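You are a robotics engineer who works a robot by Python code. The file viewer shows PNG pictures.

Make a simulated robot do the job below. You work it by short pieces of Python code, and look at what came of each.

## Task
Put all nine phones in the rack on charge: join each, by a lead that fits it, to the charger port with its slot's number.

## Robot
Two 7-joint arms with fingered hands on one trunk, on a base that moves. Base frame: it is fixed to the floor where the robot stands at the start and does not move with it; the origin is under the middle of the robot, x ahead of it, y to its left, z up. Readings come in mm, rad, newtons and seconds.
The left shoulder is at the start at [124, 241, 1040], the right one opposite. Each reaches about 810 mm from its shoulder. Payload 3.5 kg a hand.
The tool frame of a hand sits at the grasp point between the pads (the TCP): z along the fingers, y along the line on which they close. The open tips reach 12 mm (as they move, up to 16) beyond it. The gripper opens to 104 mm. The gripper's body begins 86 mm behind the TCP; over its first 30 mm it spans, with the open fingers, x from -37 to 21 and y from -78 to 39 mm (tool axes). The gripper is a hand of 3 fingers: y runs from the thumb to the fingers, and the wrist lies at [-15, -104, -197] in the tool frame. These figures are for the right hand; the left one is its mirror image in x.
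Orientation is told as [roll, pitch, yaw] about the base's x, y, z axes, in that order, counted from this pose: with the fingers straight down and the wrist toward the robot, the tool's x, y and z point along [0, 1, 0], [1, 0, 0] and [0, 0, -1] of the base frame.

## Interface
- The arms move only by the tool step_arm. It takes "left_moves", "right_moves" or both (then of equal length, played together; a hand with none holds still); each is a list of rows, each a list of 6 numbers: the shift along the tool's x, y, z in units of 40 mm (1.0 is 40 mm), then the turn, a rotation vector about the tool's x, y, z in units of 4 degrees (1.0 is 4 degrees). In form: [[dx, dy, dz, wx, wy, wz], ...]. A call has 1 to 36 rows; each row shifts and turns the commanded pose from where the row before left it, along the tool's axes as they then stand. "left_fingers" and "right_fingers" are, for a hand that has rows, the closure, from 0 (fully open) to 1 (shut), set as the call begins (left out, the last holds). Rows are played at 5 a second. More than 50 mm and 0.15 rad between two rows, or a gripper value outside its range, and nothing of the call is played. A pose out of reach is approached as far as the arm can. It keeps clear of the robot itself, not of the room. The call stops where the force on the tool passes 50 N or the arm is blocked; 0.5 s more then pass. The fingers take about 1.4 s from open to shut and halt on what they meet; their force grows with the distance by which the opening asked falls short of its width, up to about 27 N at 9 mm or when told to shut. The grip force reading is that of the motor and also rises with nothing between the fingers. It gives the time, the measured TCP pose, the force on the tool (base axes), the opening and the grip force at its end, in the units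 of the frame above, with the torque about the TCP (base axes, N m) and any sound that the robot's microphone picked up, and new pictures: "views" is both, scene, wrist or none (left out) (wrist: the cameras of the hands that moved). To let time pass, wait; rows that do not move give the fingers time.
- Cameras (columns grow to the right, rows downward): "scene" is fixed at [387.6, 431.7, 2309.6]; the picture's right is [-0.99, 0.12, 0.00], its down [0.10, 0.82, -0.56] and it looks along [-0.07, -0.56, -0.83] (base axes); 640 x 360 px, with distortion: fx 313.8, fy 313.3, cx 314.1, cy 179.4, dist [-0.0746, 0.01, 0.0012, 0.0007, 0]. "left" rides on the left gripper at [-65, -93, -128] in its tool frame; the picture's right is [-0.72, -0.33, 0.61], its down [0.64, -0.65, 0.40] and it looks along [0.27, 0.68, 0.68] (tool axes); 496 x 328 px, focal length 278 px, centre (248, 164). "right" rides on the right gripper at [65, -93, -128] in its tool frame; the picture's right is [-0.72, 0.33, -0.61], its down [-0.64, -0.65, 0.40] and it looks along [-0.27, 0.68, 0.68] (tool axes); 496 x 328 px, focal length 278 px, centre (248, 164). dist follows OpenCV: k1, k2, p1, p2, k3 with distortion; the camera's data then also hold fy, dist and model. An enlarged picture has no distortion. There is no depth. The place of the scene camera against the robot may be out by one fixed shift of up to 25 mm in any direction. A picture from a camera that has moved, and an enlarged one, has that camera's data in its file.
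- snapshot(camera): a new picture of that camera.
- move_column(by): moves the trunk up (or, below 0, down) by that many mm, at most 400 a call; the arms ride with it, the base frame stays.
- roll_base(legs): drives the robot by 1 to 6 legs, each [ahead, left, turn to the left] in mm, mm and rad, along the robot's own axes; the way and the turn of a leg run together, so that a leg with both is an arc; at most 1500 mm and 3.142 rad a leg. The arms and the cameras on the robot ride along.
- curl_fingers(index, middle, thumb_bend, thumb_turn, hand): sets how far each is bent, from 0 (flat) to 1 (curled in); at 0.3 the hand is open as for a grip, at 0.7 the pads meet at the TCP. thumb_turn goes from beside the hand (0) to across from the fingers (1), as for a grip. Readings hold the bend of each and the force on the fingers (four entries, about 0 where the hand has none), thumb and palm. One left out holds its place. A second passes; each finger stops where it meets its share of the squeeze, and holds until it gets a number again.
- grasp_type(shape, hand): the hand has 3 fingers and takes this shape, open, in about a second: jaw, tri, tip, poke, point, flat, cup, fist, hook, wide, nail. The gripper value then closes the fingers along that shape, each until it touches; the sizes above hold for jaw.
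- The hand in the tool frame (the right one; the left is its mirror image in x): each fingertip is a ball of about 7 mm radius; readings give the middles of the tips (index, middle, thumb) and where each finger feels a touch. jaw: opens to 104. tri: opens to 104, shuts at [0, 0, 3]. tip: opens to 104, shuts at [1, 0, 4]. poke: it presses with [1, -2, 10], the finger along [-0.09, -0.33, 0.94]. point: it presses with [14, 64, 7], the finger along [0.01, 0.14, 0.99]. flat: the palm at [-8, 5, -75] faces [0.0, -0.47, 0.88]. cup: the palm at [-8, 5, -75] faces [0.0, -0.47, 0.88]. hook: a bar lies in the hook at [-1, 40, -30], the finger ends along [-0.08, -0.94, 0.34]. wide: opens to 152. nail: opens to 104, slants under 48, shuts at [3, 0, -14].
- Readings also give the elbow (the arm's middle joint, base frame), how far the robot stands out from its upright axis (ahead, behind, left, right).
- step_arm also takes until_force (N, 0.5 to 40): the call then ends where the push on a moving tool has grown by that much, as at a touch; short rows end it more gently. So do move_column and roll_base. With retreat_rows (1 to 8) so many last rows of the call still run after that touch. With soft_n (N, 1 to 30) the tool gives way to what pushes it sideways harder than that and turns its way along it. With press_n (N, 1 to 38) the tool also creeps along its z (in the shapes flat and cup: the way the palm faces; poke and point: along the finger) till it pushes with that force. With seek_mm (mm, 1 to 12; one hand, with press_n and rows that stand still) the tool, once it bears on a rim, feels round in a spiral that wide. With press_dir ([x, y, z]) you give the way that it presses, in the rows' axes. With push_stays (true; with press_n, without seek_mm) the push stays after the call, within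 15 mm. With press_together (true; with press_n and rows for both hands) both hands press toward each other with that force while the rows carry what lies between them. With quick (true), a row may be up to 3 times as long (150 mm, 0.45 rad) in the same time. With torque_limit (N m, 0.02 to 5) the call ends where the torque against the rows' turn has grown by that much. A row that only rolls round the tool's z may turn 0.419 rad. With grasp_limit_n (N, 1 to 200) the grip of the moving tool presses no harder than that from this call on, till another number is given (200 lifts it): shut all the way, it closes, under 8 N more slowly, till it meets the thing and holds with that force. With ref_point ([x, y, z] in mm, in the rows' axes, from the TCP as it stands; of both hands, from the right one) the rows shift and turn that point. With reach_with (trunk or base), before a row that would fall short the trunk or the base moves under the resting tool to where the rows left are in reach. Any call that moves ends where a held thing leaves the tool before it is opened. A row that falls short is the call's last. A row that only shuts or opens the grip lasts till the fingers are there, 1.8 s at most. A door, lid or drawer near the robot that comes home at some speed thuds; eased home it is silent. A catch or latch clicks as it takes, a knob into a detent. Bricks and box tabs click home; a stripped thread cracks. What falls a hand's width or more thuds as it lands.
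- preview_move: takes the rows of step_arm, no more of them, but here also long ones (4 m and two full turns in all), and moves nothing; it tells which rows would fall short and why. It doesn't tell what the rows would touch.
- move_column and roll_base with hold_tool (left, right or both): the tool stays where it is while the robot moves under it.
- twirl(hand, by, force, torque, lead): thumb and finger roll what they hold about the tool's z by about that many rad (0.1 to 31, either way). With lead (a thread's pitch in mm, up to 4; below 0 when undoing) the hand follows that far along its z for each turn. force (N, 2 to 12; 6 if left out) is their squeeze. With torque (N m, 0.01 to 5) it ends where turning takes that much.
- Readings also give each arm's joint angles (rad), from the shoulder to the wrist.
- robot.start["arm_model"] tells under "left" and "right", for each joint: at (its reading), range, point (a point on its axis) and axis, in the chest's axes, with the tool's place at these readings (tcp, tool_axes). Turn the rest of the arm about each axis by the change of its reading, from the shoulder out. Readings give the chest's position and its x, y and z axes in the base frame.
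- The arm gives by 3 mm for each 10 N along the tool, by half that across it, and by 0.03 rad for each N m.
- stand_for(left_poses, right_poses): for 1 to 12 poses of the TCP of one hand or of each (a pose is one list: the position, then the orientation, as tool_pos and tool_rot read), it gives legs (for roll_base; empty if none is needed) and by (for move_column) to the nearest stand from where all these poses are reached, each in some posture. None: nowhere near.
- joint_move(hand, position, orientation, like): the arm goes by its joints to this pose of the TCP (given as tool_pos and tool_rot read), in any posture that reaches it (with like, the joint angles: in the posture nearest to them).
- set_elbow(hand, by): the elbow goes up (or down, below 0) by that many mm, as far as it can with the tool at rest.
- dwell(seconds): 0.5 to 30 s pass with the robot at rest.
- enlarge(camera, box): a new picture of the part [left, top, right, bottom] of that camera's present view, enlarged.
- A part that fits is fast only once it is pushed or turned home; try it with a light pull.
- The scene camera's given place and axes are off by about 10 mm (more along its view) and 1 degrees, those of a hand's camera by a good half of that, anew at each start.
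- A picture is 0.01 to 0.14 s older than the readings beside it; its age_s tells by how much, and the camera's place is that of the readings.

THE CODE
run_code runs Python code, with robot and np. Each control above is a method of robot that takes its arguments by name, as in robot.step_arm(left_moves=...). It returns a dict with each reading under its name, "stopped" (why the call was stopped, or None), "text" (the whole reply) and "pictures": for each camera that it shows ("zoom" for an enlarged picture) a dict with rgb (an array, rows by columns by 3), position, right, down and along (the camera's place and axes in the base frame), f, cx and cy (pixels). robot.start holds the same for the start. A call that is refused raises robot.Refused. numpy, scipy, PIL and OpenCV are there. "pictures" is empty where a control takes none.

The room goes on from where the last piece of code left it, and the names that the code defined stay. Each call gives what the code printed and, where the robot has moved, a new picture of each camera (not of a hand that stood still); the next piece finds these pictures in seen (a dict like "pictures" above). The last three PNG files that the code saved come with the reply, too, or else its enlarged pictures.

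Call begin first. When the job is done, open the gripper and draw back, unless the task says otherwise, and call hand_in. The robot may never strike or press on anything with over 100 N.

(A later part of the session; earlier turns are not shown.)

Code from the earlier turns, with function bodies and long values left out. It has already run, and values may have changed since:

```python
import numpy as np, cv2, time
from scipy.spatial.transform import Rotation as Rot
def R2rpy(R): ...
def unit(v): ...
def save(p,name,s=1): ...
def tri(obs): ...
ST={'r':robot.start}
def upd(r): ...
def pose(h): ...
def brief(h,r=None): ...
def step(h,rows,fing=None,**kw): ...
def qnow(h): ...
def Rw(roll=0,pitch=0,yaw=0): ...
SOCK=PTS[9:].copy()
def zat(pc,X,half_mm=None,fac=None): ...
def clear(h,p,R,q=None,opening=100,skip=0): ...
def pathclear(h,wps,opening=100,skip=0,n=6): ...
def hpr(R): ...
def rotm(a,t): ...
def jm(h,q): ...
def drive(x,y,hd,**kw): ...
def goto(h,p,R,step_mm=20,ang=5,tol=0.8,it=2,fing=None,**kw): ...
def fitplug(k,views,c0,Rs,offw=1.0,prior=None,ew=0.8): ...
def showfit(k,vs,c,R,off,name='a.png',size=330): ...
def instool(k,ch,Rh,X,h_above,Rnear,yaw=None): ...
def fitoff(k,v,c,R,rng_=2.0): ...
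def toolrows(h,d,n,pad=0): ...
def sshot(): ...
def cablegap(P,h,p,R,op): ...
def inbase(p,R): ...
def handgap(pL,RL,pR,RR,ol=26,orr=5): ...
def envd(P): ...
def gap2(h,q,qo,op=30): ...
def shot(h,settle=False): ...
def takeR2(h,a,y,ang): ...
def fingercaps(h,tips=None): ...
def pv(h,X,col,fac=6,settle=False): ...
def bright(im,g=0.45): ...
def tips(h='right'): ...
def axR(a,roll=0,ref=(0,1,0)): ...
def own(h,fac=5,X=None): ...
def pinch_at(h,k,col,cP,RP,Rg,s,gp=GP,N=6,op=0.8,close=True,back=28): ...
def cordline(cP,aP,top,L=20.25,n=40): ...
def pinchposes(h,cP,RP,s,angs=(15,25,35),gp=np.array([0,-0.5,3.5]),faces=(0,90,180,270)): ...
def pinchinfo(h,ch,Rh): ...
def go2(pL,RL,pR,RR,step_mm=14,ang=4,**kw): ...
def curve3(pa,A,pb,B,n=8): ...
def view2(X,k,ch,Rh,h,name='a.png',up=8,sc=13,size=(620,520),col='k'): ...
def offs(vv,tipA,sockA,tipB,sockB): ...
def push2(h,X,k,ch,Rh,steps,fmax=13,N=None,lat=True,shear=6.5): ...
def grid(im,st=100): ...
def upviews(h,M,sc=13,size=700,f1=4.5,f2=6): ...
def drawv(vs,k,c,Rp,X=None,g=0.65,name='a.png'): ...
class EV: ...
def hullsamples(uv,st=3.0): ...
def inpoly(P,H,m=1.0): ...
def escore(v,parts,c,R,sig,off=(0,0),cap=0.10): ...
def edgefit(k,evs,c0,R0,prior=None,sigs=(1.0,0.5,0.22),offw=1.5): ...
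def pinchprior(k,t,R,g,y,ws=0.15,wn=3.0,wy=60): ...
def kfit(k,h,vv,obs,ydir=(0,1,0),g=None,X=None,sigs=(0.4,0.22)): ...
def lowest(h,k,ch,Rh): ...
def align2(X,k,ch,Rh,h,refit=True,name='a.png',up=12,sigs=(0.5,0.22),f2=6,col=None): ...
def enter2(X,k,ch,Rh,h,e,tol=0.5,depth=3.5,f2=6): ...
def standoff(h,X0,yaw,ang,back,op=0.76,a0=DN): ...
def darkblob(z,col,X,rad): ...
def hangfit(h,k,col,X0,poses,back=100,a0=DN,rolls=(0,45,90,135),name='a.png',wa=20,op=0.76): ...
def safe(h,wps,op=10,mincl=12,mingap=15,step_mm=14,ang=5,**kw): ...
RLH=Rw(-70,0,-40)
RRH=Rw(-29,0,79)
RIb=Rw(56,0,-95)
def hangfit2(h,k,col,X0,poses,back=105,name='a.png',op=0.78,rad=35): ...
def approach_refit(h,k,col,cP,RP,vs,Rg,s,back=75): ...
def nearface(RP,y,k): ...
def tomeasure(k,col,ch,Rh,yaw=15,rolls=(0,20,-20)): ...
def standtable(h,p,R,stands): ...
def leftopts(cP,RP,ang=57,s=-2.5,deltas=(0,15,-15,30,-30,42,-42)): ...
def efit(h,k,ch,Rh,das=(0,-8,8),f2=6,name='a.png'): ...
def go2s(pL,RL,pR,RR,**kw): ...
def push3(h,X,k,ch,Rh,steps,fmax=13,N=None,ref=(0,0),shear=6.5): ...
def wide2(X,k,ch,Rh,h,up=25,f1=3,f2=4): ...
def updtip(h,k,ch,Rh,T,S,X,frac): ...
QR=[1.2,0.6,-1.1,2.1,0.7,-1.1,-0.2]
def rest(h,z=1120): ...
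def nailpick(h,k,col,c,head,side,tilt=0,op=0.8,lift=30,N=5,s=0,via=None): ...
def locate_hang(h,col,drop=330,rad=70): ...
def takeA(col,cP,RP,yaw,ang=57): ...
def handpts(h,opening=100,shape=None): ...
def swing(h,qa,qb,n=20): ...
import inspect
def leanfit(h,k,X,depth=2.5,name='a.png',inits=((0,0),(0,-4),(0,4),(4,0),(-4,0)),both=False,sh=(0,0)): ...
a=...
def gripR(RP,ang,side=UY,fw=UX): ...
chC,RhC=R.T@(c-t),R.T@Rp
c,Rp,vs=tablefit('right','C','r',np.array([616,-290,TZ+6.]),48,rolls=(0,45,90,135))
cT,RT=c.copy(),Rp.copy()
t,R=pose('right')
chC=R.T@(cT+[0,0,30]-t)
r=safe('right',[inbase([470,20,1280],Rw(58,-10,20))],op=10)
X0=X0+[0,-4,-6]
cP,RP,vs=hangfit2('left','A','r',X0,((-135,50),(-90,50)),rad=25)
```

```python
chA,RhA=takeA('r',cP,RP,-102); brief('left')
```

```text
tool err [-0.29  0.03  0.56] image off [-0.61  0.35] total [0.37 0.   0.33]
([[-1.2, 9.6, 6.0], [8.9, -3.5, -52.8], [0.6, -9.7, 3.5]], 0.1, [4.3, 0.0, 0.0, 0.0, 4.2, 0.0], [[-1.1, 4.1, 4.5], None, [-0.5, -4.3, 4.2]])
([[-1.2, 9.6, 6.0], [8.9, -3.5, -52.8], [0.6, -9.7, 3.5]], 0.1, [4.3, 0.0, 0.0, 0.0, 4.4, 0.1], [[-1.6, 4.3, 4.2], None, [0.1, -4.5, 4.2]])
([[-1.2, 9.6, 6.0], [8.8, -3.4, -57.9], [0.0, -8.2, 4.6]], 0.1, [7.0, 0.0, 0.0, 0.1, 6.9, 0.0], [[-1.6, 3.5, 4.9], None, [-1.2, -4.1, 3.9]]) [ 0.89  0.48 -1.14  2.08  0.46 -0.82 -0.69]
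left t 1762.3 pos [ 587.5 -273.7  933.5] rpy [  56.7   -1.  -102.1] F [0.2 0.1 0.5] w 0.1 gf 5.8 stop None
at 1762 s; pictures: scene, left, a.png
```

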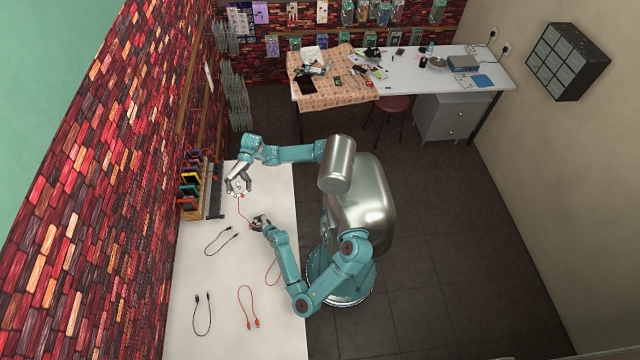

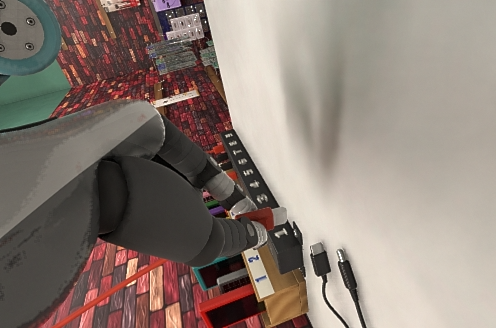

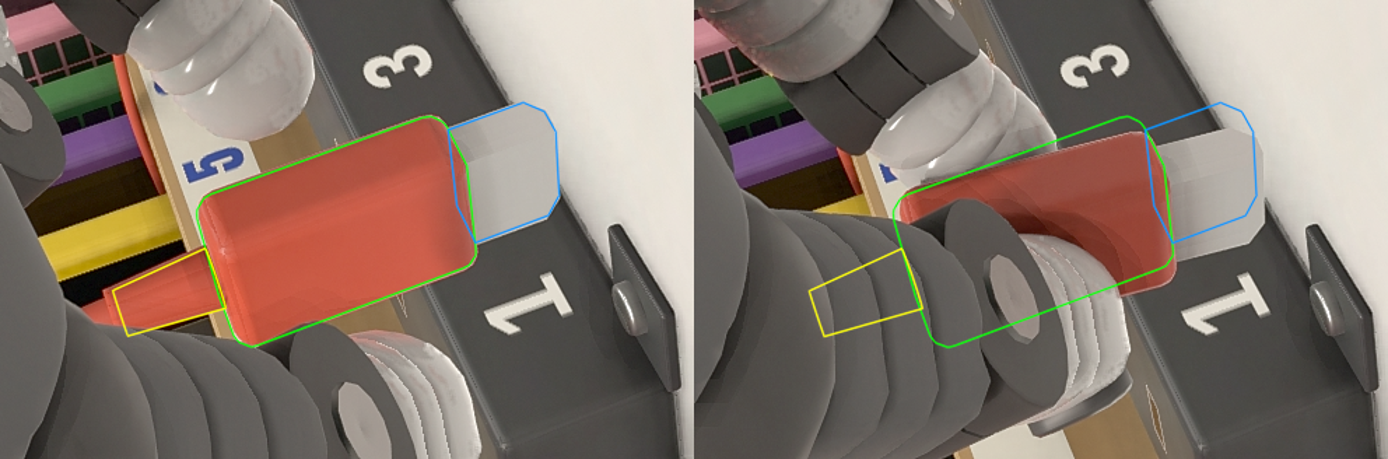

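```python
pL,RL=pose('left')
r=safe('left',[(np.array([570,-170,1010.]),Rw(60,-3,-90))],op=10,step_mm=16)
r=safe('right',[(np.array([590,-320,1170.]),Rw(15,-5,50))],op=10,step_mm=16); print(qnow('right'))
r=safe('left',[(np.array([545,-160,1060.]),Rw(60,-3,-76))],op=10,step_mm=16)
r=safe('right',[(np.array([610,-325,1060.]),Rw(-30,0,75)),(np.array([615,-320,985.]),Rw(-62,0,89))],op=10,step_mm=16); print(qnow('right'),qnow('left'),tips('right'),tips('left'))
a=np.array([np.sin(np.radians(62)),0,np.cos(np.radians(62))]); RhC=axR(a,90,[0,1,0]); chC=np.array([3.2,-3.0,-13.5])+a*2; print(RhC.round(2))
def efit2(h,k,ch,Rh,das=(0,-10,10),f2=6,name='a.png'):
    t,R=pose(h); vv=upviews(h,t+R@ch,f2=f2); t,R=vv[0]['tool']; evs=[EV(v,v['tool'],h) for v in vv]; f=np.array(ST['r'][h+'_fingertips']); g=(f[0]+f[2])/2; out=[]
    for da in das:
        Q=rotm([0,1,0],np.radians(da)); c0=t+R@(g+Q@(ch-g)); R0_=R@Q@Rh
        res=edgefit(k,evs,c0,R0_,lambda c_,R_: 0.15*np.sum((c_-c0)**2)+30*np.sum((R_-R0_)**2),sigs=(1.2,0.7,0.4,0.22),offw=2.5); out.append(res); print(da,round(res[0],1),R.T@(res[1]-t),R.T@res[2][:,0],res[3].ravel())
    s,c,Rp,off=min(out,key=lambda a:a[0]); drawv(vv,k,c,Rp,name=name); ch,Rh=R.T@(c-t),R.T@Rp; pinchinfo(h,ch,Rh); return ch,Rh,vv
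chC,RhC,vv=efit2('right','C',chC,RhC)
```

```text
[ 1.44  0.44 -0.55  1.71  1.45 -1.71  0.28]
Traceback (most recent call last):
  File "code299", line 4, in <module>
    r=safe('left',[(np.array([545,-160,1060.]),Rw(60,-3,-76))],op=10,step_mm=16)
  File "code213", line 10, in safe
    if e>4 or cl<mincl or g<mingap: raise RuntimeError(f'{h} path: err {e:.1f} clear {cl:.0f} gap {g:.0f} q {q}')
                                    ^^^^^^^^^^^^^^^^^^^^^^^^^^^^^^^^^^^^^^^^^^^^^^^^^^^^^^^^^^^^^^^^^^^^^^^^^^^^^
RuntimeError: left path: err 29.8 clear 53 gap 125 q [ 0.84  0.31 -0.75  2.47  0.26 -1.67 -0.56]
at 1767 s; pictures: scene, right, left
```

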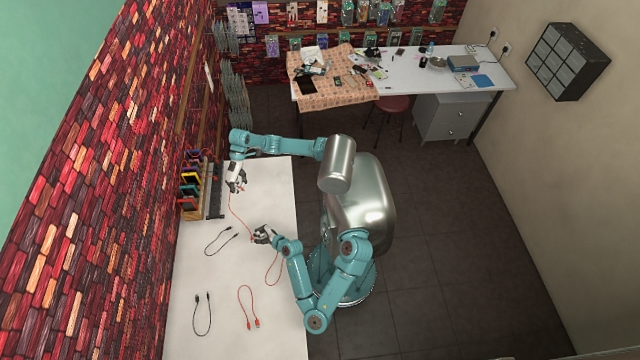

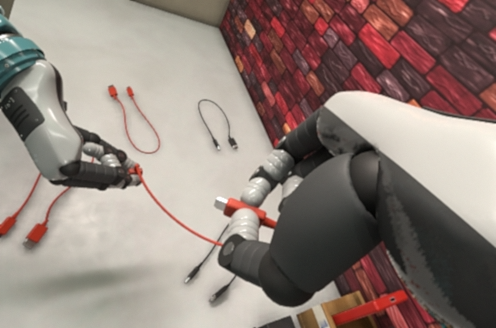

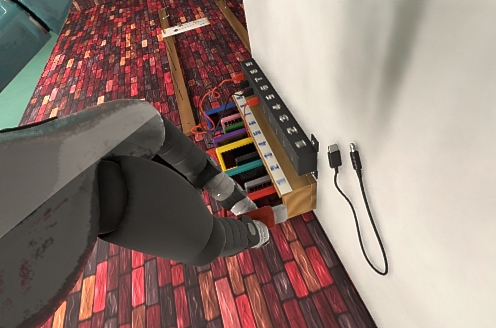

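```python
r=safe('left',[(np.array([625,-170,1060.]),Rw(60,-3,-80))],op=10,step_mm=16); print(qnow('left'))
r=safe('right',[(np.array([660,-330,1080.]),Rw(-30,0,75)),(np.array([690,-325,990.]),Rw(-62,0,89))],op=10,step_mm=16); print(qnow('right'),qnow('left'),tips('right'),tips('left'))
a=np.array([np.sin(np.radians(62)),0,np.cos(np.radians(62))]); RhC=axR(a,90,[0,1,0]); chC=np.array([3.2,-3.0,-13.5])+a*2; print(RhC.round(2))
def efit2(h,k,ch,Rh,das=(0,-10,10),f2=6,name='a.png'):
    t,R=pose(h); vv=upviews(h,t+R@ch,f2=f2); t,R=vv[0]['tool']; evs=[EV(v,v['tool'],h) for v in vv]; f=np.array(ST['r'][h+'_fingertips']); g=(f[0]+f[2])/2; out=[]
    for da in das:
        Q=rotm([0,1,0],np.radians(da)); c0=t+R@(g+Q@(ch-g)); R0_=R@Q@Rh
        res=edgefit(k,evs,c0,R0_,lambda c_,R_: 0.15*np.sum((c_-c0)**2)+30*np.sum((R_-R0_)**2),sigs=(1.2,0.7,0.4,0.22),offw=2.5); out.append(res); print(da,round(res[0],1),R.T@(res[1]-t),R.T@res[2][:,0],res[3].ravel())
    s,c,Rp,off=min(out,key=lambda a:a[0]); drawv(vv,k,c,Rp,name=name); ch,Rh=R.T@(c-t),R.T@Rp; pinchinfo(h,ch,Rh); return ch,Rh,vv
chC,RhC,vv=efit2('right','C',chC,RhC)
```

```text
[ 1.01  0.57 -0.88  2.31  0.41 -1.25 -0.43]
[ 0.93  0.68 -0.92  2.01  0.56 -0.78 -0.75] [ 1.01  0.57 -0.88  2.31  0.41 -1.25 -0.43] ([[4.1, 5.7, -12.1], [-9.2, -3.0, -57.3], [2.3, -11.8, -14.9]], 1.7, [5.3, 0.0, 0.1, 0.1, 5.2, 0.0], [[3.1, 0.9, -11.9], None, [1.7, -5.7, -12.4]]) ([[-0.6, 8.0, 4.8], [8.3, -2.1, -58.8], [-1.3, -9.7, 4.4]], 0.1, [8.0, 0.1, 0.0, 0.0, 8.1, 0.0], [[-0.8, 3.9, 4.1], None, [0.2, -4.2, 3.7]])
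[[ 0.88 -0.47 -0.  ]
 [ 0.    0.   -1.  ]
 [ 0.47  0.88  0.  ]]
0 -41.2 [ 2.76 -2.34 -9.55] [ 0.91 -0.05  0.42] [ 0.24 -0.23 -0.53  0.05]
-10 -30.8 [  3.08  -3.14 -10.59] [0.86 0.02 0.5 ] [ 0.2  -0.07 -0.09  0.37]
10 -16.3 [  4.16  -2.72 -13.39] [0.95 0.08 0.32] [-0.02 -0.09  0.14  0.11]
pinch centre in plug frame [-1.2 -3.7  1. ] pinch line [ 0.11  0.03 -0.99]
at 1773 s; pictures: scene, right, left, a.png
```

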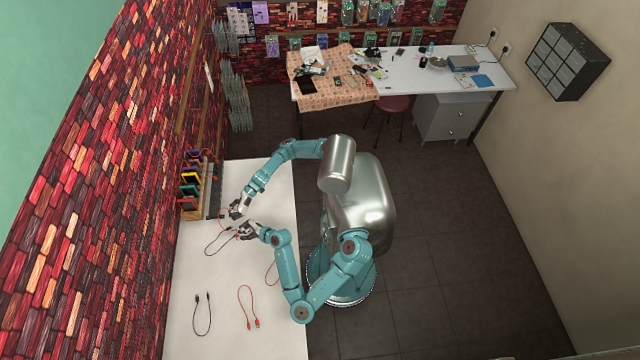

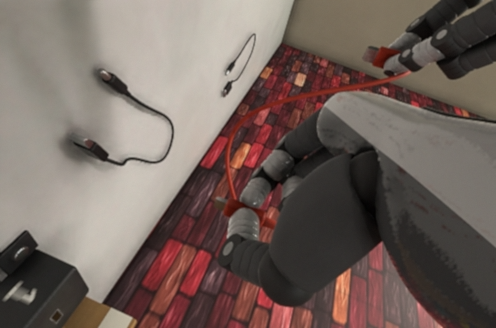

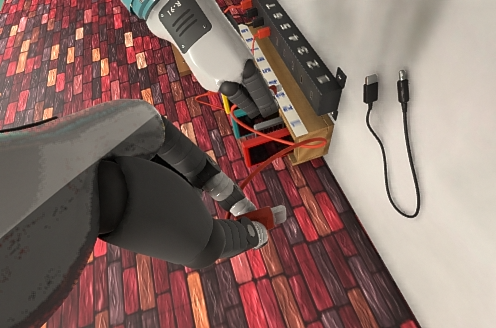

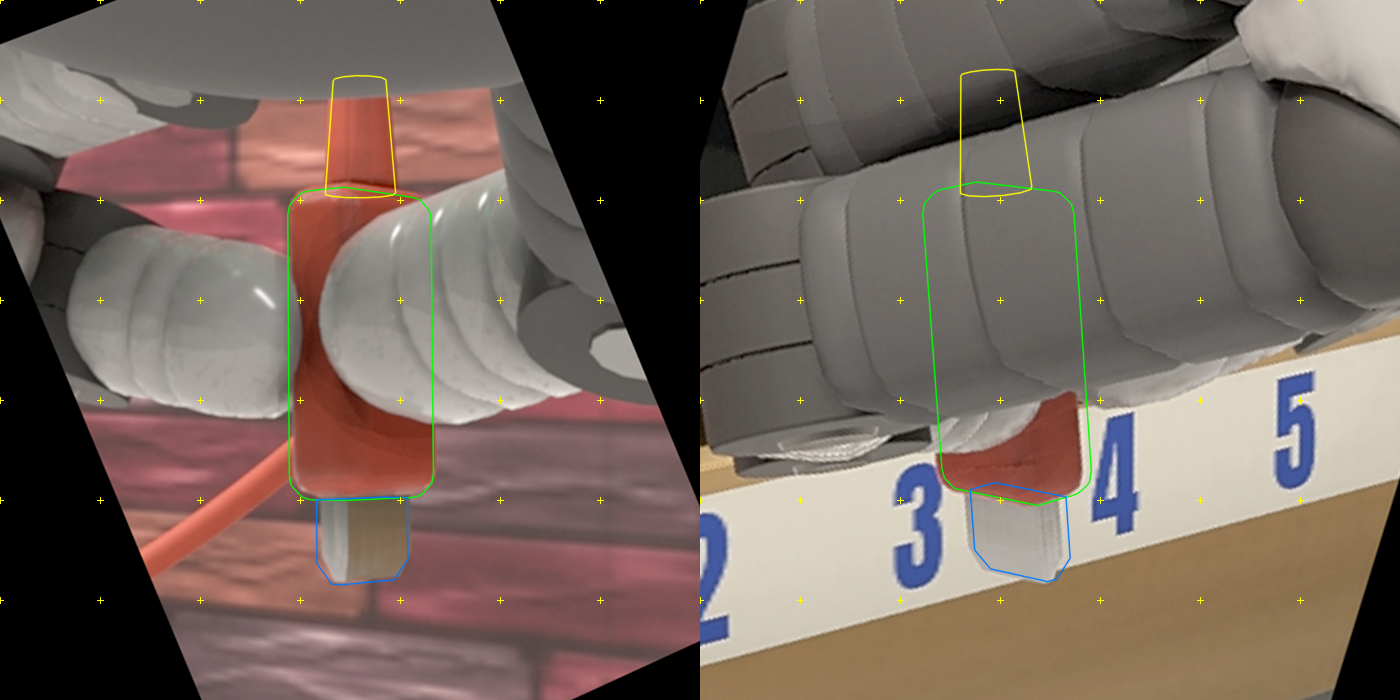

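```python
pL,RL=pose('left'); pR,RR=pose('right'); go2s(pL+[0,0,115],RL,pR+[0,0,125],RR)
drive(100,-460,0.244); brief('left'); brief('right')
X=SOCK[4].copy(); pS,RS=instool('C',chC,RhC,X,25,pose('right')[1]); print(X,pS,np.degrees(R2rpy(RS)))
pO,RO=X+np.array([-72,156,81+15]),Rw(60,-3,-74)
print(pathclear('right',[(pS+[-30,0,40],RS),(pS,RS),(pS-[0,0,29],RS)],10)); print(pathclear('left',[(pO+[-30,0,40],RO),(pO,RO)],10))
```

```text
base [96.9, -461.9, 0.246] None
left t 1777.5 pos [ 590.  -273.7 1173.6] rpy [ 59.9  -3.1 -66.7] F [-0.4 -0.5 -0.9] w 0.1 gf 6.2 stop None
right t 1777.5 pos [ 688.3 -411.5 1114.9] rpy [-62.2  -0.1 102.7] F [-0.2 -0.4 -0.6] w 1.7 gf 5.6 stop None
[ 883.15 -552.55 1023.27] [ 892.85 -549.69 1065.39] [-65.23  -2.71  92.67]
(np.float64(5.4243898497950746e-05), np.float64(7.784412013732858), array([ 1.18,  0.69, -0.8 ,  1.25,  1.34, -0.57, -1.56]))
(np.float64(0.010151587160549206), np.float64(92.11436195661155), array([ 1.53, -0.05, -1.05,  1.05,  0.76, -0.77, -0.82]))
at 1778 s; pictures: scene, right, left
```

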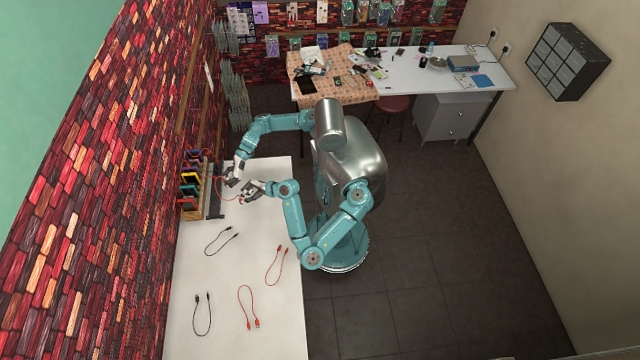

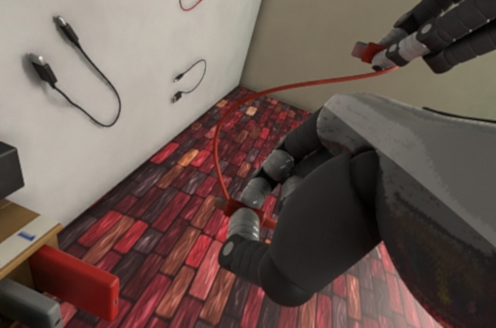

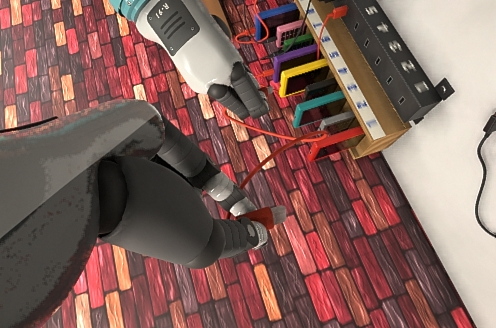

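```python
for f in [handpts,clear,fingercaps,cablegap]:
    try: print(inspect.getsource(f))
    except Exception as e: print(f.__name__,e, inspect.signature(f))
z=own('right',2.2,np.array([0,-15,-15.])); zb=zat(shot('left'),pose('right')[0],fac=5); save(np.hstack([bright(z['rgb'],0.7),bright(zb['rgb'],0.7)]),'a.png',1.4)
```

```text
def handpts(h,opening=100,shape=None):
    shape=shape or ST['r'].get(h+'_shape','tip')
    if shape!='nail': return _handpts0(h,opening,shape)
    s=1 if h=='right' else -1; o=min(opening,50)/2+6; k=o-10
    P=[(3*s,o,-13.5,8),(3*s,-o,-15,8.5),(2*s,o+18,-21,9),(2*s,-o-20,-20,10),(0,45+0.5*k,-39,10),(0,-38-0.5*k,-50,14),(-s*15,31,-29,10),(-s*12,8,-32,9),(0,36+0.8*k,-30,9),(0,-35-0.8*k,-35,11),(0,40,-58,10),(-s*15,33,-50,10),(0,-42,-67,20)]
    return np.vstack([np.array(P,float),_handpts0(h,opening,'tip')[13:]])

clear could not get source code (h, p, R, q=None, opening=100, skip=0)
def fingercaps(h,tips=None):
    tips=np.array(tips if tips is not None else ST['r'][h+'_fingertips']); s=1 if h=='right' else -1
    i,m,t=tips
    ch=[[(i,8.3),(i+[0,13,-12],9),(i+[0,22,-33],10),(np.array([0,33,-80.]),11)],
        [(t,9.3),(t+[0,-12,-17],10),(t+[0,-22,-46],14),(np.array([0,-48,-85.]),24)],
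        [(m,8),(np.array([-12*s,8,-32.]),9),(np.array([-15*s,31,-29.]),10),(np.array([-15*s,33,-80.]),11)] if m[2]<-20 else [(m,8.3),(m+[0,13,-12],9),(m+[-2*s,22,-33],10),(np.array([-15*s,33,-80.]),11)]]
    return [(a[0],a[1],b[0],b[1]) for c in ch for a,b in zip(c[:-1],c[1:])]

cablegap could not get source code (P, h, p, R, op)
at 1778 s; pictures: a.png
```

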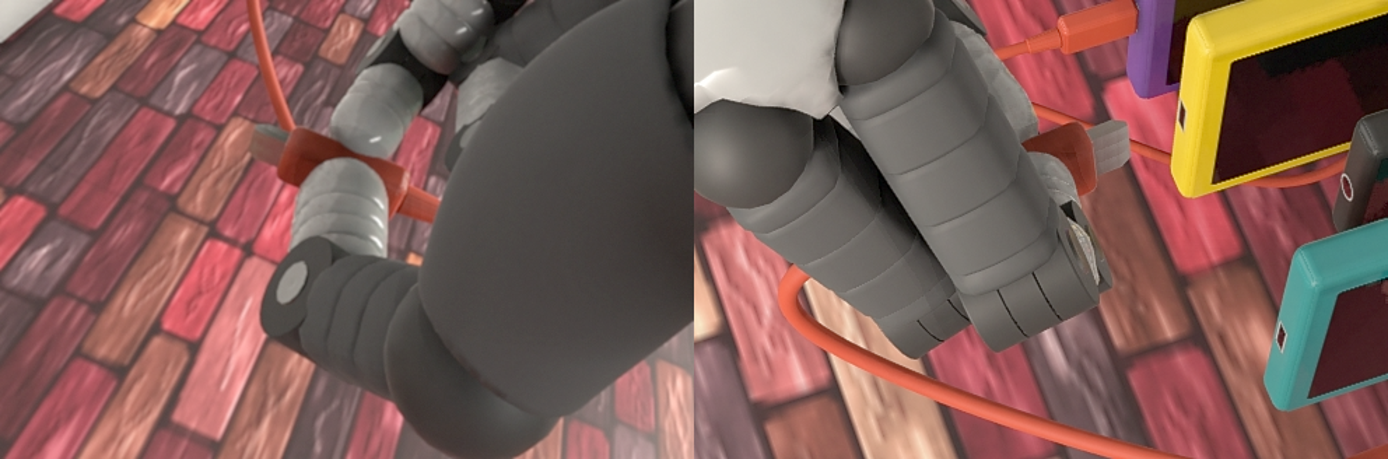

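```python
print(np.degrees(R2rpy(RLH)),np.degrees(R2rpy(RIb)),np.degrees(R2rpy(RRH)))
RRn=Rw(-62,0,75)
r=safe('right',[inbase([560,-130,1060],RRn)],op=10,step_mm=16)
r=safe('left',[inbase([498,40,1200],RLH)],op=10,step_mm=16); print(qnow('left'))
r=safe('right',[inbase([520,-60,1000],RRn)],op=10,step_mm=16)
r=safe('left',[inbase([470,16,1280],RLH)],op=10,step_mm=16); print(qnow('left'),tips('left'))
t,R=pose('left'); tail=t+R@(chA-RhA[:,0]*25); print('A tail',tail,'dir',-R@RhA[:,0]); brief('right'); print(qnow('right'))
z=zat(sshot(),(t+pose('right')[0])/2,fac=5); save(z['rgb'],'a.png',1.5)
```

```text
[-70.   0. -40.] [ 56.   0. -95.] [-29.   0.  79.]
[ 1.18  0.21 -0.21  1.45  1.65 -1.61  0.67]
[ 1.36  0.22 -0.29  1.5   1.71 -1.56  0.87] ([[-0.6, 8.0, 4.8], [8.3, -2.1, -58.8], [0.4, -10.4, 3.0]], 0.1, [8.0, 0.1, 0.0, 0.0, 8.0, 0.1], [[-1.2, 3.5, 3.5], None, [0.0, -4.1, 3.8]])
A tail [ 553.14 -320.76 1266.2 ] dir [ 0.34  0.69 -0.64]
right t 1788.1 pos [ 615.3 -394.9  997.8] rpy [-62.    0.3  89.3] F [-0.1  0.2 -0.1] w 1.7 gf 6.0 stop None
[ 0.9   0.51 -1.03  2.27  0.1  -1.28 -0.37]
at 1788 s; pictures: scene, right, left, a.png
```

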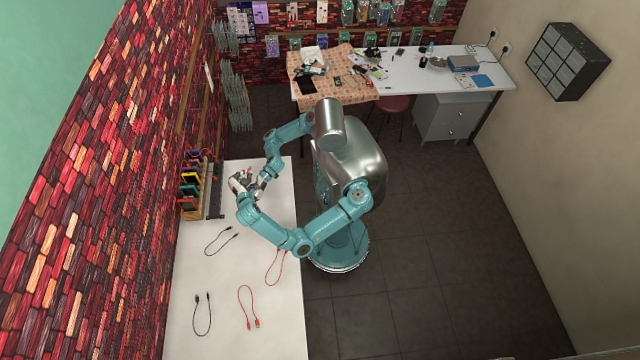

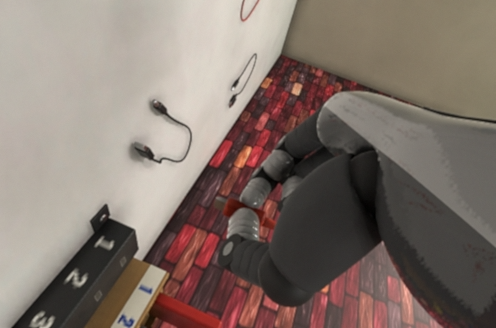

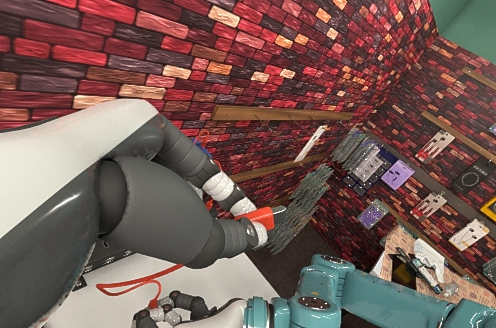

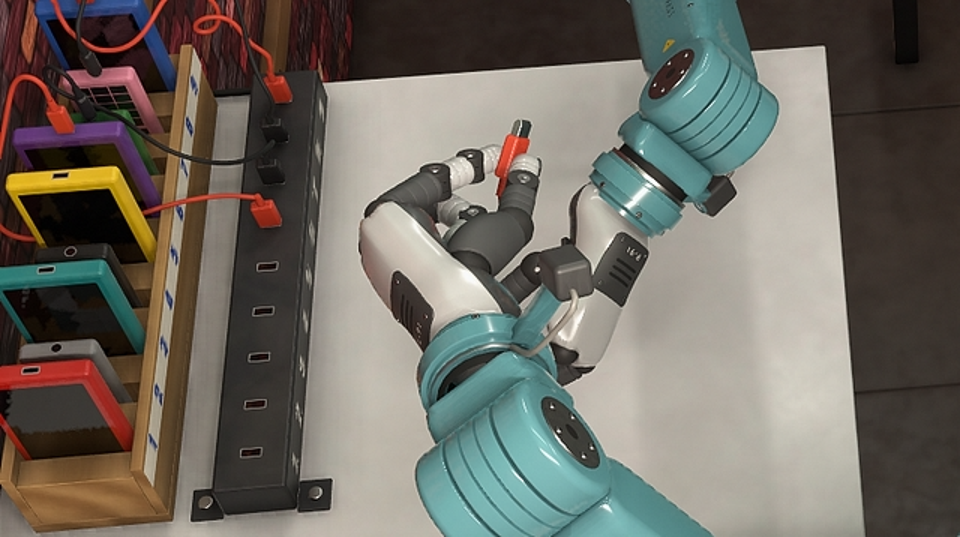

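```python
Rr=inbase([0,0,0],Rw(-64,0,85))[1]; pr_=np.array([572,-302,952.])-Rr@chC
r=safe('right',[(pr_,Rr)],op=10,step_mm=10); print(qnow('right'),tips('right'),r['right_wrist_force'],ST['r']['left_wrist_force'])
r=step('right',[[0.0]*6]*6,0.75); t,R=pose('right')
r=safe('right',[(t-R[:,2]*60,R),(t-R[:,2]*90+[0,-70,20],R)],op=30,step_mm=10); brief('right')
r=upd(robot.grasp_type(shape='tip',hand='right')); r=step('right',[[0.0]*6]*6,0.78,grasp_limit_n=5); r=upd(robot.dwell(seconds=2))
X0=locate_hang('left','r',drop=335,rad=60)
```

```text
[ 0.85  0.3  -1.19  2.05 -0.05 -1.1  -0.4 ] ([[3.7, 6.4, -13.3], [-9.2, -3.0, -57.3], [2.3, -11.8, -14.9]], 1.7, [5.2, 0.0, 0.0, 0.1, 5.3, 0.0], [[3.1, 0.9, -12.3], None, [1.8, -5.9, -13.2]]) [0.3, -0.2, -0.3] [0.1, -0.8, 0.7]
Traceback (most recent call last):
  File "code304", line 4, in <module>
    r=safe('right',[(t-R[:,2]*60,R),(t-R[:,2]*90+[0,-70,20],R)],op=30,step_mm=10); brief('right')
  File "code213", line 10, in safe
    if e>4 or cl<mincl or g<mingap: raise RuntimeError(f'{h} path: err {e:.1f} clear {cl:.0f} gap {g:.0f} q {q}')
                                    ^^^^^^^^^^^^^^^^^^^^^^^^^^^^^^^^^^^^^^^^^^^^^^^^^^^^^^^^^^^^^^^^^^^^^^^^^^^^^
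RuntimeError: right path: err 20.8 clear 42 gap 190 q [ 0.9   0.38 -1.23  2.47 -0.04 -1.5  -0.35]
at 1793 s; pictures: scene, right
```

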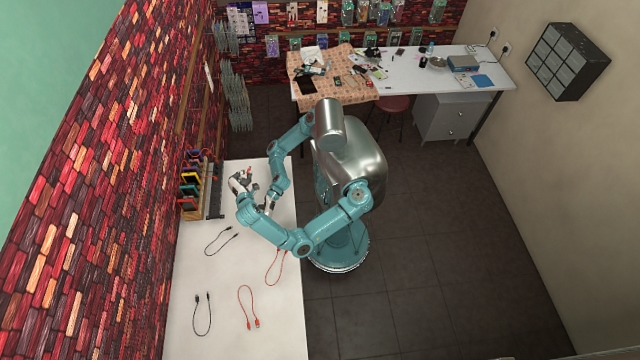

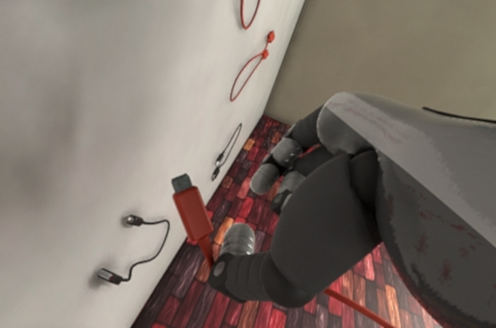

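```python
t,R=pose('right'); r=safe('right',[(t-R[:,2]*55,R)],op=30,step_mm=7); brief('right')
z1=shot('right'); z2=zat(sshot(),np.array([570,-300,980.]),fac=7); z3=zat(shot('left'),np.array([570,-300,980.]),fac=2)
save(np.hstack([z1['rgb'],z3['rgb'],z2['rgb'][:328,:496]]),'a.png',1.0)
```

```text
right t 1795.6 pos [ 531.5 -303.4  975.9] rpy [-63.8  -0.1  98.9] F [-0.6  0.1 -0.1] w 25.8 gf 0.1 stop None
at 1796 s; pictures: scene, right, a.png
```

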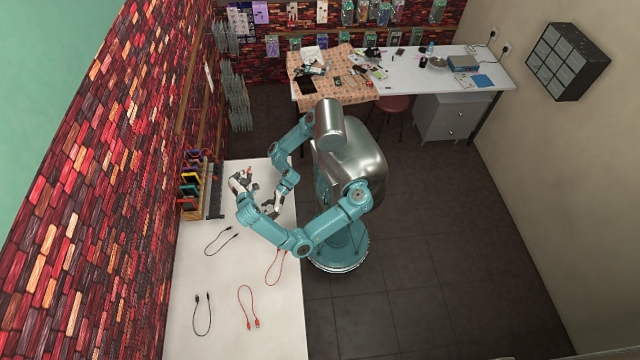

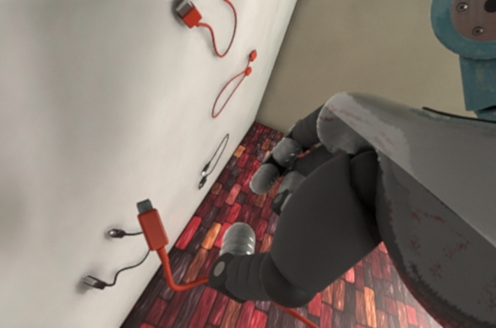

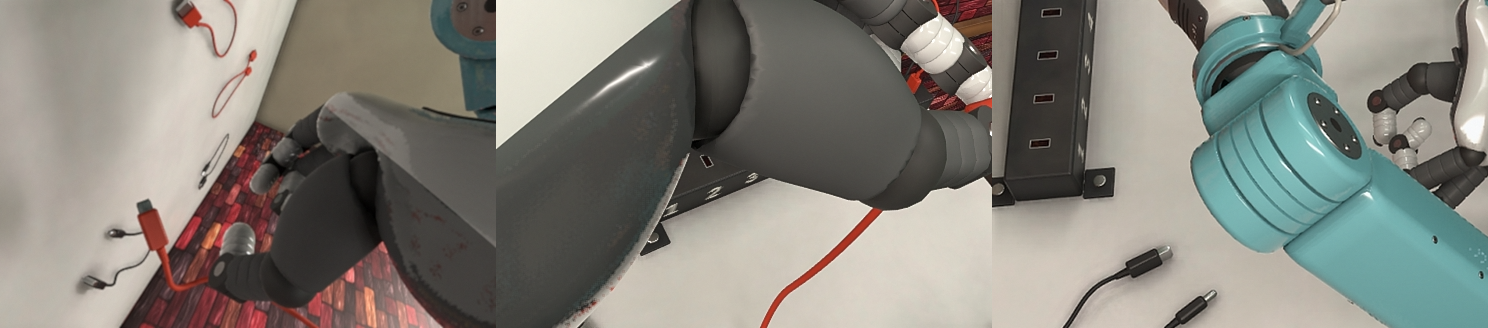

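```python
d=unit(z1['along']+z1['right']*(153-z1['cx'])/z1['f']+z1['down']*(225-z1['cy'])/z1['f']); 
for L in (130,150,170,190): print(z1['position']+d*L)
X0=z1['position']+d*155
t,R=pose('right'); r=safe('right',[(t+[-10,-70,20],Rw(-50,0,70))],op=30,step_mm=10)
r=upd(robot.grasp_type(shape='tip',hand='right')); r=step('right',[[0.0]*6]*6,0.78,grasp_limit_n=5)
cP,RP,vs=hangfit2('right','C','r',X0,((65,40),(15,35)),rad=35); print(qnow('right'))
```

```text
[ 506.28 -350.16  944.26]
[ 522.43 -339.6   938.98]
[ 538.58 -329.04  933.71]
[ 554.72 -318.48  928.44]
standoff 6.2 22 105 [ 0.6  -0.36 -1.03  2.12 -0.53 -1.97 -0.4 ]
standoff 81.0 26 65 [ 0.81 -0.36 -1.    1.71 -0.62 -1.97  0.33]
0.0 [ 489.51 -370.6   903.34] [ 0.16  0.38 -0.91] face 30 []
0.0 [ 489.51 -370.6   903.34] [ 0.16  0.38 -0.91] face 166 []
0.0 [ 489.51 -370.6   903.34] [ 0.16  0.38 -0.91] face 80 []
Traceback (most recent call last):
  File "code306", line 6, in <module>
    cP,RP,vs=hangfit2('right','C','r',X0,((65,40),(15,35)),rad=35); print(qnow('right'))
             ~~~~~~~~^^^^^^^^^^^^^^^^^^^^^^^^^^^^^^^^^^^^^^^^^^^^^
  File "code215", line 20, in hangfit2
    s,c,Rp,off=res[0]; showfit(k,vs,c,Rp,off,name,400); return c,Rp,vs
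                       ~~~~~~~^^^^^^^^^^^^^^^^^^^^^^^^
ValueError: need at least one array to concatenate
at 1802 s; pictures: scene, right
```

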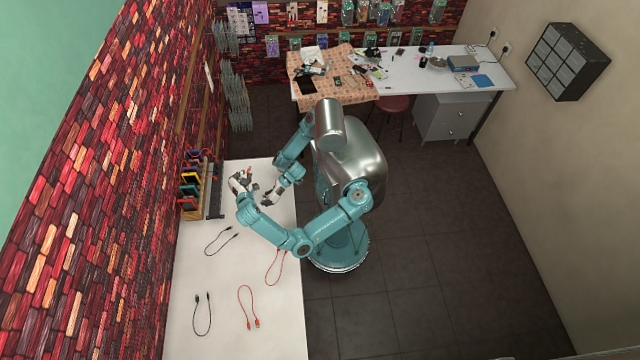

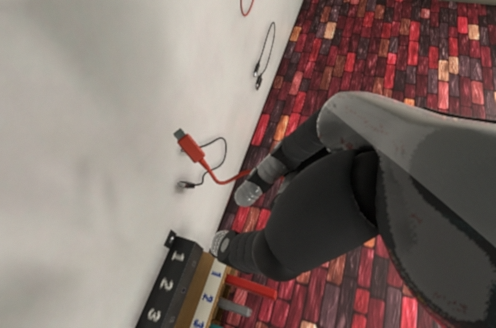

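```python
z2=shot('right'); X0,er=tri([(z1,(153,227)),(z2,(191,149))]); Xt,er2=tri([(z1,(143,202)),(z2,(177,132))]); print(X0,er,unit(Xt-X0),np.linalg.norm(Xt-X0))
print(qnow('right'),ST['r']['right_elbow'],QR)
r=upd(robot.set_elbow(hand='right',by=200)); print(qnow('right'),ST['r']['right_elbow'],r['stopped'])
```

```text
[ 550.26 -323.5   931.31] [0.87 0.87] [-0.66  0.35 -0.66] 17.17006008939931
[ 0.79  0.08 -1.09  2.31 -0.24 -1.91 -0.25] [411.9, -631.2, 950.8] [1.2, 0.6, -1.1, 2.1, 0.7, -1.1, -0.2]
[ 1.61  0.23 -1.69  2.31  0.39 -1.84  0.67] [527.6, -648.5, 1146.6] None
at 1803 s; pictures: scene
```

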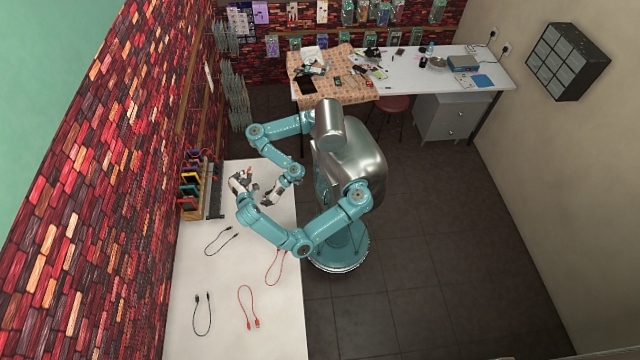

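```python
a0=unit(Xt-X0); v1=pv('right',X0,'r',4.5,True)
R2=Rw(-20,10,40); p2=X0-R2[:,2]*100; print(pathclear('right',[(p2,R2)],20))
r=safe('right',[(p2,R2)],op=25,step_mm=14); print(qnow('right')); v2=pv('right',X0,'r',4,True); vs=[v1,v2]
res=fitplug('C',vs,X0,[axR(a0,r_) for r_ in (0,45,90,135)]); 
for s,c,Rp,off in res[:3]: print(round(s,1),c,Rp[:,0],Rp[:,2],off.ravel())
s,cP,RP,off=res[0]; showfit('C',vs,cP,RP,off,'a.png',400)
opts=pinchposes('right',cP,RP,-3,angs=(50,60,70),faces=(0,180))
```

```text
(np.float64(0.09540758042819866), np.float64(130.96415903057357), array([ 1.81, -0.05, -1.52,  1.57,  1.1 , -1.68,  0.98]))
[ 1.78 -0.05 -1.5   1.56  1.07 -1.7   0.97]
-649.2 [ 546.66 -322.75  933.04] [-0.69  0.34 -0.64] [-0.7  -0.57  0.44] [ 0.57  0.84 -1.05 -0.34]
-625.0 [ 546.95 -322.7   933.11] [-0.66  0.36 -0.66] [ 0.59 -0.29 -0.75] [ 0.45  0.75 -0.83 -0.4 ]
-624.9 [ 546.88 -322.74  933.17] [-0.66  0.36 -0.66] [ 0.59 -0.29 -0.75] [ 0.44  0.74 -0.84 -0.49]
0 face 180 ang 50 rpy [-6. 26. 39.] cl 60 jm 0.48 cord [-24.0, -12.2, -2.6] gap 51 [ 1.68  0.08 -1.61  1.42  1.34 -1.47  0.87]
1 face 180 ang 60 rpy [-16.  26.  39.] cl 60 jm 0.39 cord [6.8, 14.1, 19.3] gap 51 [ 1.74 -0.01 -1.71  1.39  1.33 -1.51  0.84]
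2 face 180 ang 70 rpy [-26.  26.  39.] cl 60 jm 0.29 cord [17.8, 19.3, 26.8] gap 58 [ 1.79 -0.11 -1.8   1.35  1.32 -1.55  0.81]
at 1807 s; pictures: scene, right, a.png
```

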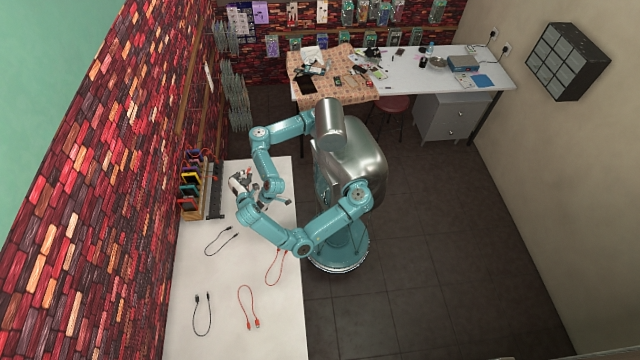

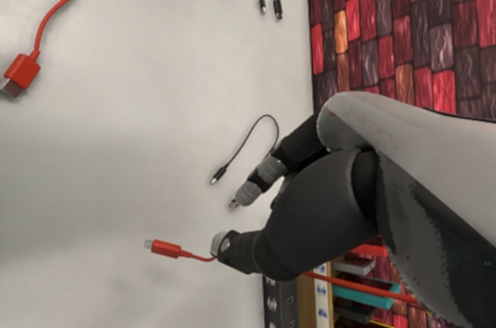

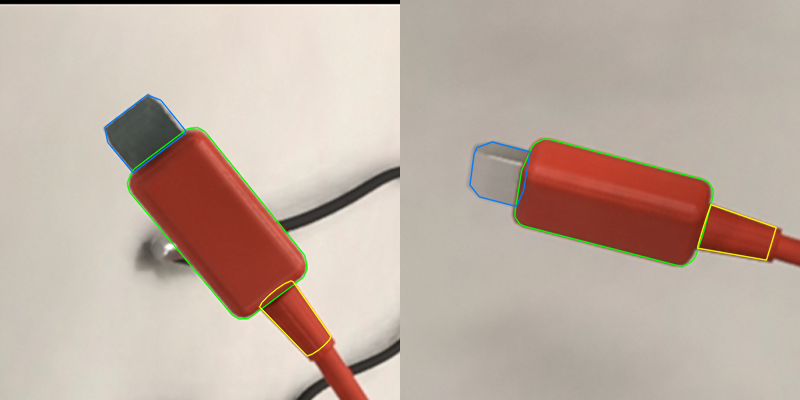

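```python
Rg=takeR2('right',RP[:,0],-RP[:,2],62)
cP,RP,vs=approach_refit('right','C','r',cP,RP,vs,Rg,-3)
yy=RP[:,2]*np.sign(RP[:,2]@Rg[:,1]); Rg=takeR2('right',RP[:,0],yy,62); print(np.degrees(R2rpy(Rg)))
chC,RhC=pinch_at('right','C','r',cP,RP,Rg,-3,gp=np.array([0.4,-0.6,3.6]),N=3,op=0.78); print(chC,RhC.round(2),qnow('right'))
```

```text
Traceback (most recent call last):
  File "code309", line 2, in <module>
    cP,RP,vs=approach_refit('right','C','r',cP,RP,vs,Rg,-3)
             ~~~~~~~~~~~~~~^^^^^^^^^^^^^^^^^^^^^^^^^^^^^^^^
  File "code216", line 4, in approach_refit
    safe(h,[(cP-mid[:,2]*110,mid),(pg-Rg[:,2]*back,Rg)],20,mincl=8); v=pv(h,cP,col,5,True); vs=vs+[v]
    ~~~~^^^^^^^^^^^^^^^^^^^^^^^^^^^^^^^^^^^^^^^^^^^^^^^^^^^^^^^^^^^
  File "code213", line 10, in safe
    if e>4 or cl<mincl or g<mingap: raise RuntimeError(f'{h} path: err {e:.1f} clear {cl:.0f} gap {g:.0f} q {q}')
                                    ^^^^^^^^^^^^^^^^^^^^^^^^^^^^^^^^^^^^^^^^^^^^^^^^^^^^^^^^^^^^^^^^^^^^^^^^^^^^^
RuntimeError: right path: err 0.0 clear 121 gap -4 q [ 1.87 -0.16 -1.68  1.15  1.45 -1.56  0.71]
at 1807 s; pictures: none, as the robot has not moved
```

```python
print(ST['r']['right_elbow'],gap2('right',qnow('right'),qnow('left')))
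r=upd(robot.set_elbow(hand='right',by=-130)); print(qnow('right'),ST['r']['right_elbow'],gap2('right',qnow('right'),qnow('left')))
for back in (0,30,50,75):
    pg=cP-RP[:,0]*3-Rg[:,2]*back; e,cl,q=pathclear('right',[(pg,Rg)],20); print(back,round(e,1),round(cl),q.round(2),round(jm('right',q),2),round(gap2('right',q,qnow('left'))),round(handgap(*pose('left'),pg,Rg,10,20)[0]))
```

```text
[505.4, -565.0, 1209.3] 23.527907305372423
[ 1.43 -0.14 -1.13  1.57  0.62 -2.    0.7 ] [488.0, -544.0, 1112.8] 29.144373254429524
0 0.2 57 [ 1.6  -0.01 -1.53  1.4   1.14 -1.68  0.79] 0.33 62 76
30 0.2 83 [ 1.66 -0.07 -1.51  1.32  1.18 -1.69  0.75] 0.32 36 54
50 0.2 100 [ 1.69 -0.11 -1.5   1.25  1.21 -1.7   0.73] 0.3 19 40
75 0.2 121 [ 1.75 -0.16 -1.5   1.16  1.26 -1.7   0.68] 0.24 1 18
at 1808 s; pictures: scene
```

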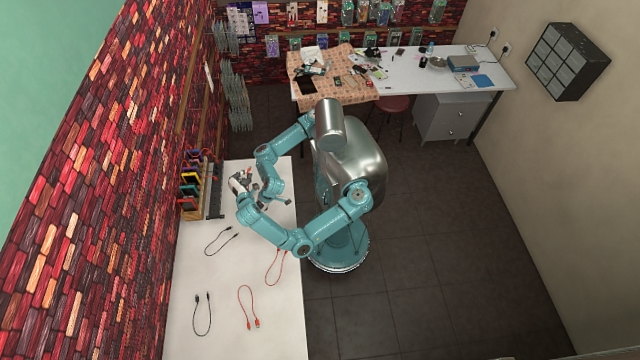

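```python
def pinch2(h,k,col,cP,RP,Rg,s,gp,N=3,op=0.78,close=True):
    pg=cP+RP[:,0]*s-Rg@gp; r=goto(h,pg,Rg,6,it=2,tol=0.7)
    v=pv(h,cP,col,5,True); t,R=v.p['tool']; o=fitoff(k,v,cP,RP,2.4); e=pg-t+v.R[:,0]*o[0]+v.R[:,1]*o[1]; print('tool err',R.T@(pg-t),'image off',o,'total',R.T@e)
    n=np.cross(R[:,1],RP[:,0])
    if abs(e@n)>0.9 or abs(e@RP[:,0])>1.5:
        r=step(h,toolrows(h,e*0.7,1,1)); v=pv(h,cP,col,5); t,R=v.p['tool']; o=fitoff(k,v,cP,RP,2.4); e=pg-t+v.R[:,0]*o[0]+v.R[:,1]*o[1]; print('now',R.T@e)
    ims=[v.draw(k,cP,RP,o)]; c=cP+v.R[:,0]*o[0]+v.R[:,1]*o[1]
    if close:
        r=step(h,[[0.0]*6]*4,1.0,grasp_limit_n=N); print(tips(h)); ims.append(pv(h,cP,col,5,True).draw(k,cP,RP,o)); print(tips(h))
    save(bright(np.hstack(ims),0.7),'a.png',1.4); return R.T@(c-t),R.T@RP
P=cordline(cP,RP[:,0],pose('left')[0]); t,R=pose('right'); pg=cP-RP[:,0]*3-Rg[:,2]*38
for f in (0,0.25,0.5,0.75,1):
    RR=R@Rot.from_rotvec(Rot.from_matrix(R.T@Rg).as_rotvec()*f).as_matrix(); print(round(float(cablegap(P,'right',t+(pg-t)*f,RR,22)),1),end=' ')
r=safe('right',[(pg,Rg)],op=22,step_mm=10); print(qnow('right'))
v=pv('right',cP,'r',5,True); vs=vs+[v]; res=fitplug('C',vs,cP,[RP,RP@rotm([1,0,0],0.3),RP@rotm([1,0,0],-0.3)]); s_,c,Rp,off=res[0]; print('refit',c-cP,Rp[:,0],Rp[:,2],off.ravel()); showfit('C',vs,c,Rp,off,'b.png',330)
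```

```text
39.6 34.4 29.1 23.9 18.7 [ 1.49 -0.12 -1.26  1.28  0.92 -1.86  0.64]
refit [-0.03  0.17 -0.08] [-0.68  0.35 -0.64] [-0.7  -0.55  0.45] [ 0.58  1.   -0.96 -0.17 -0.21 -0.25]
at 1810 s; pictures: scene, right, b.png
```

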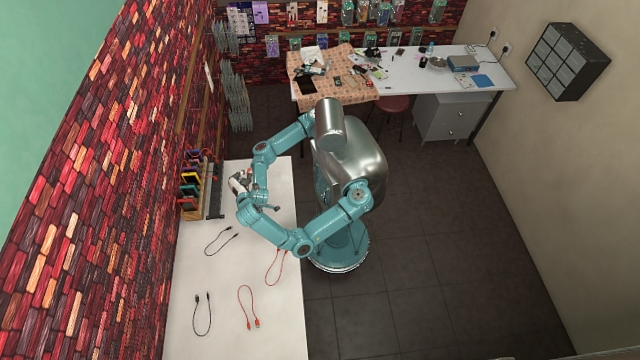

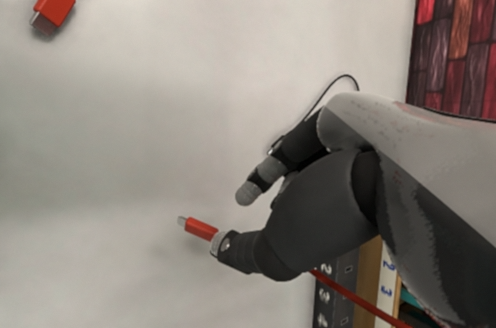

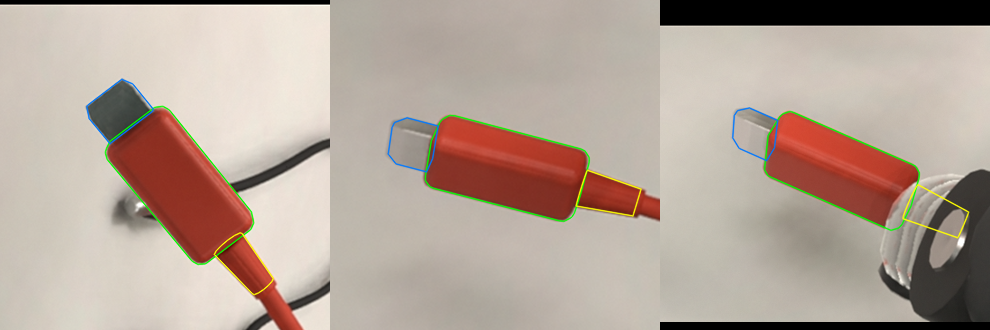

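```python
cP,RP=c.copy(),Rp.copy(); yy=RP[:,2]*np.sign(RP[:,2]@Rg[:,1]); Rg=takeR2('right',RP[:,0],yy,62)
chC,RhC=pinch2('right','C','r',cP,RP,Rg,-3,np.array([0.4,-0.6,3.6])); print(chC,RhC.round(2),qnow('right'))
```

```text
tool err [0.49 1.34 1.07] image off [-0.9 -0.6] total [1.52 1.44 1.38]
now [ 0.85 -0.16  0.54]
([[2.7, 2.3, 3.1], [-8.0, -3.8, -51.4], [0.6, -10.3, 2.7]], 0.1, [4.4, 0.1, 0.0, 0.1, 4.4, 0.0], [[2.0, 0.0, 2.5], None, [0.1, -6.7, 3.4]])
([[2.7, 2.3, 3.1], [-7.9, -4.3, -53.3], [0.6, -10.3, 2.7]], 0.1, [4.4, 0.0, 0.0, 0.0, 4.3, 0.0], [[2.1, 0.2, 2.8], None, [0.3, -6.8, 3.1]])
[ 3.93 -0.74  5.53] [[ 0.89 -0.47  0.  ]
 [ 0.01 -0.   -1.  ]
 [ 0.47  0.89  0.  ]] [ 1.61 -0.04 -1.54  1.35  1.16 -1.68  0.78]
at 1817 s; pictures: scene, right, a.png
```

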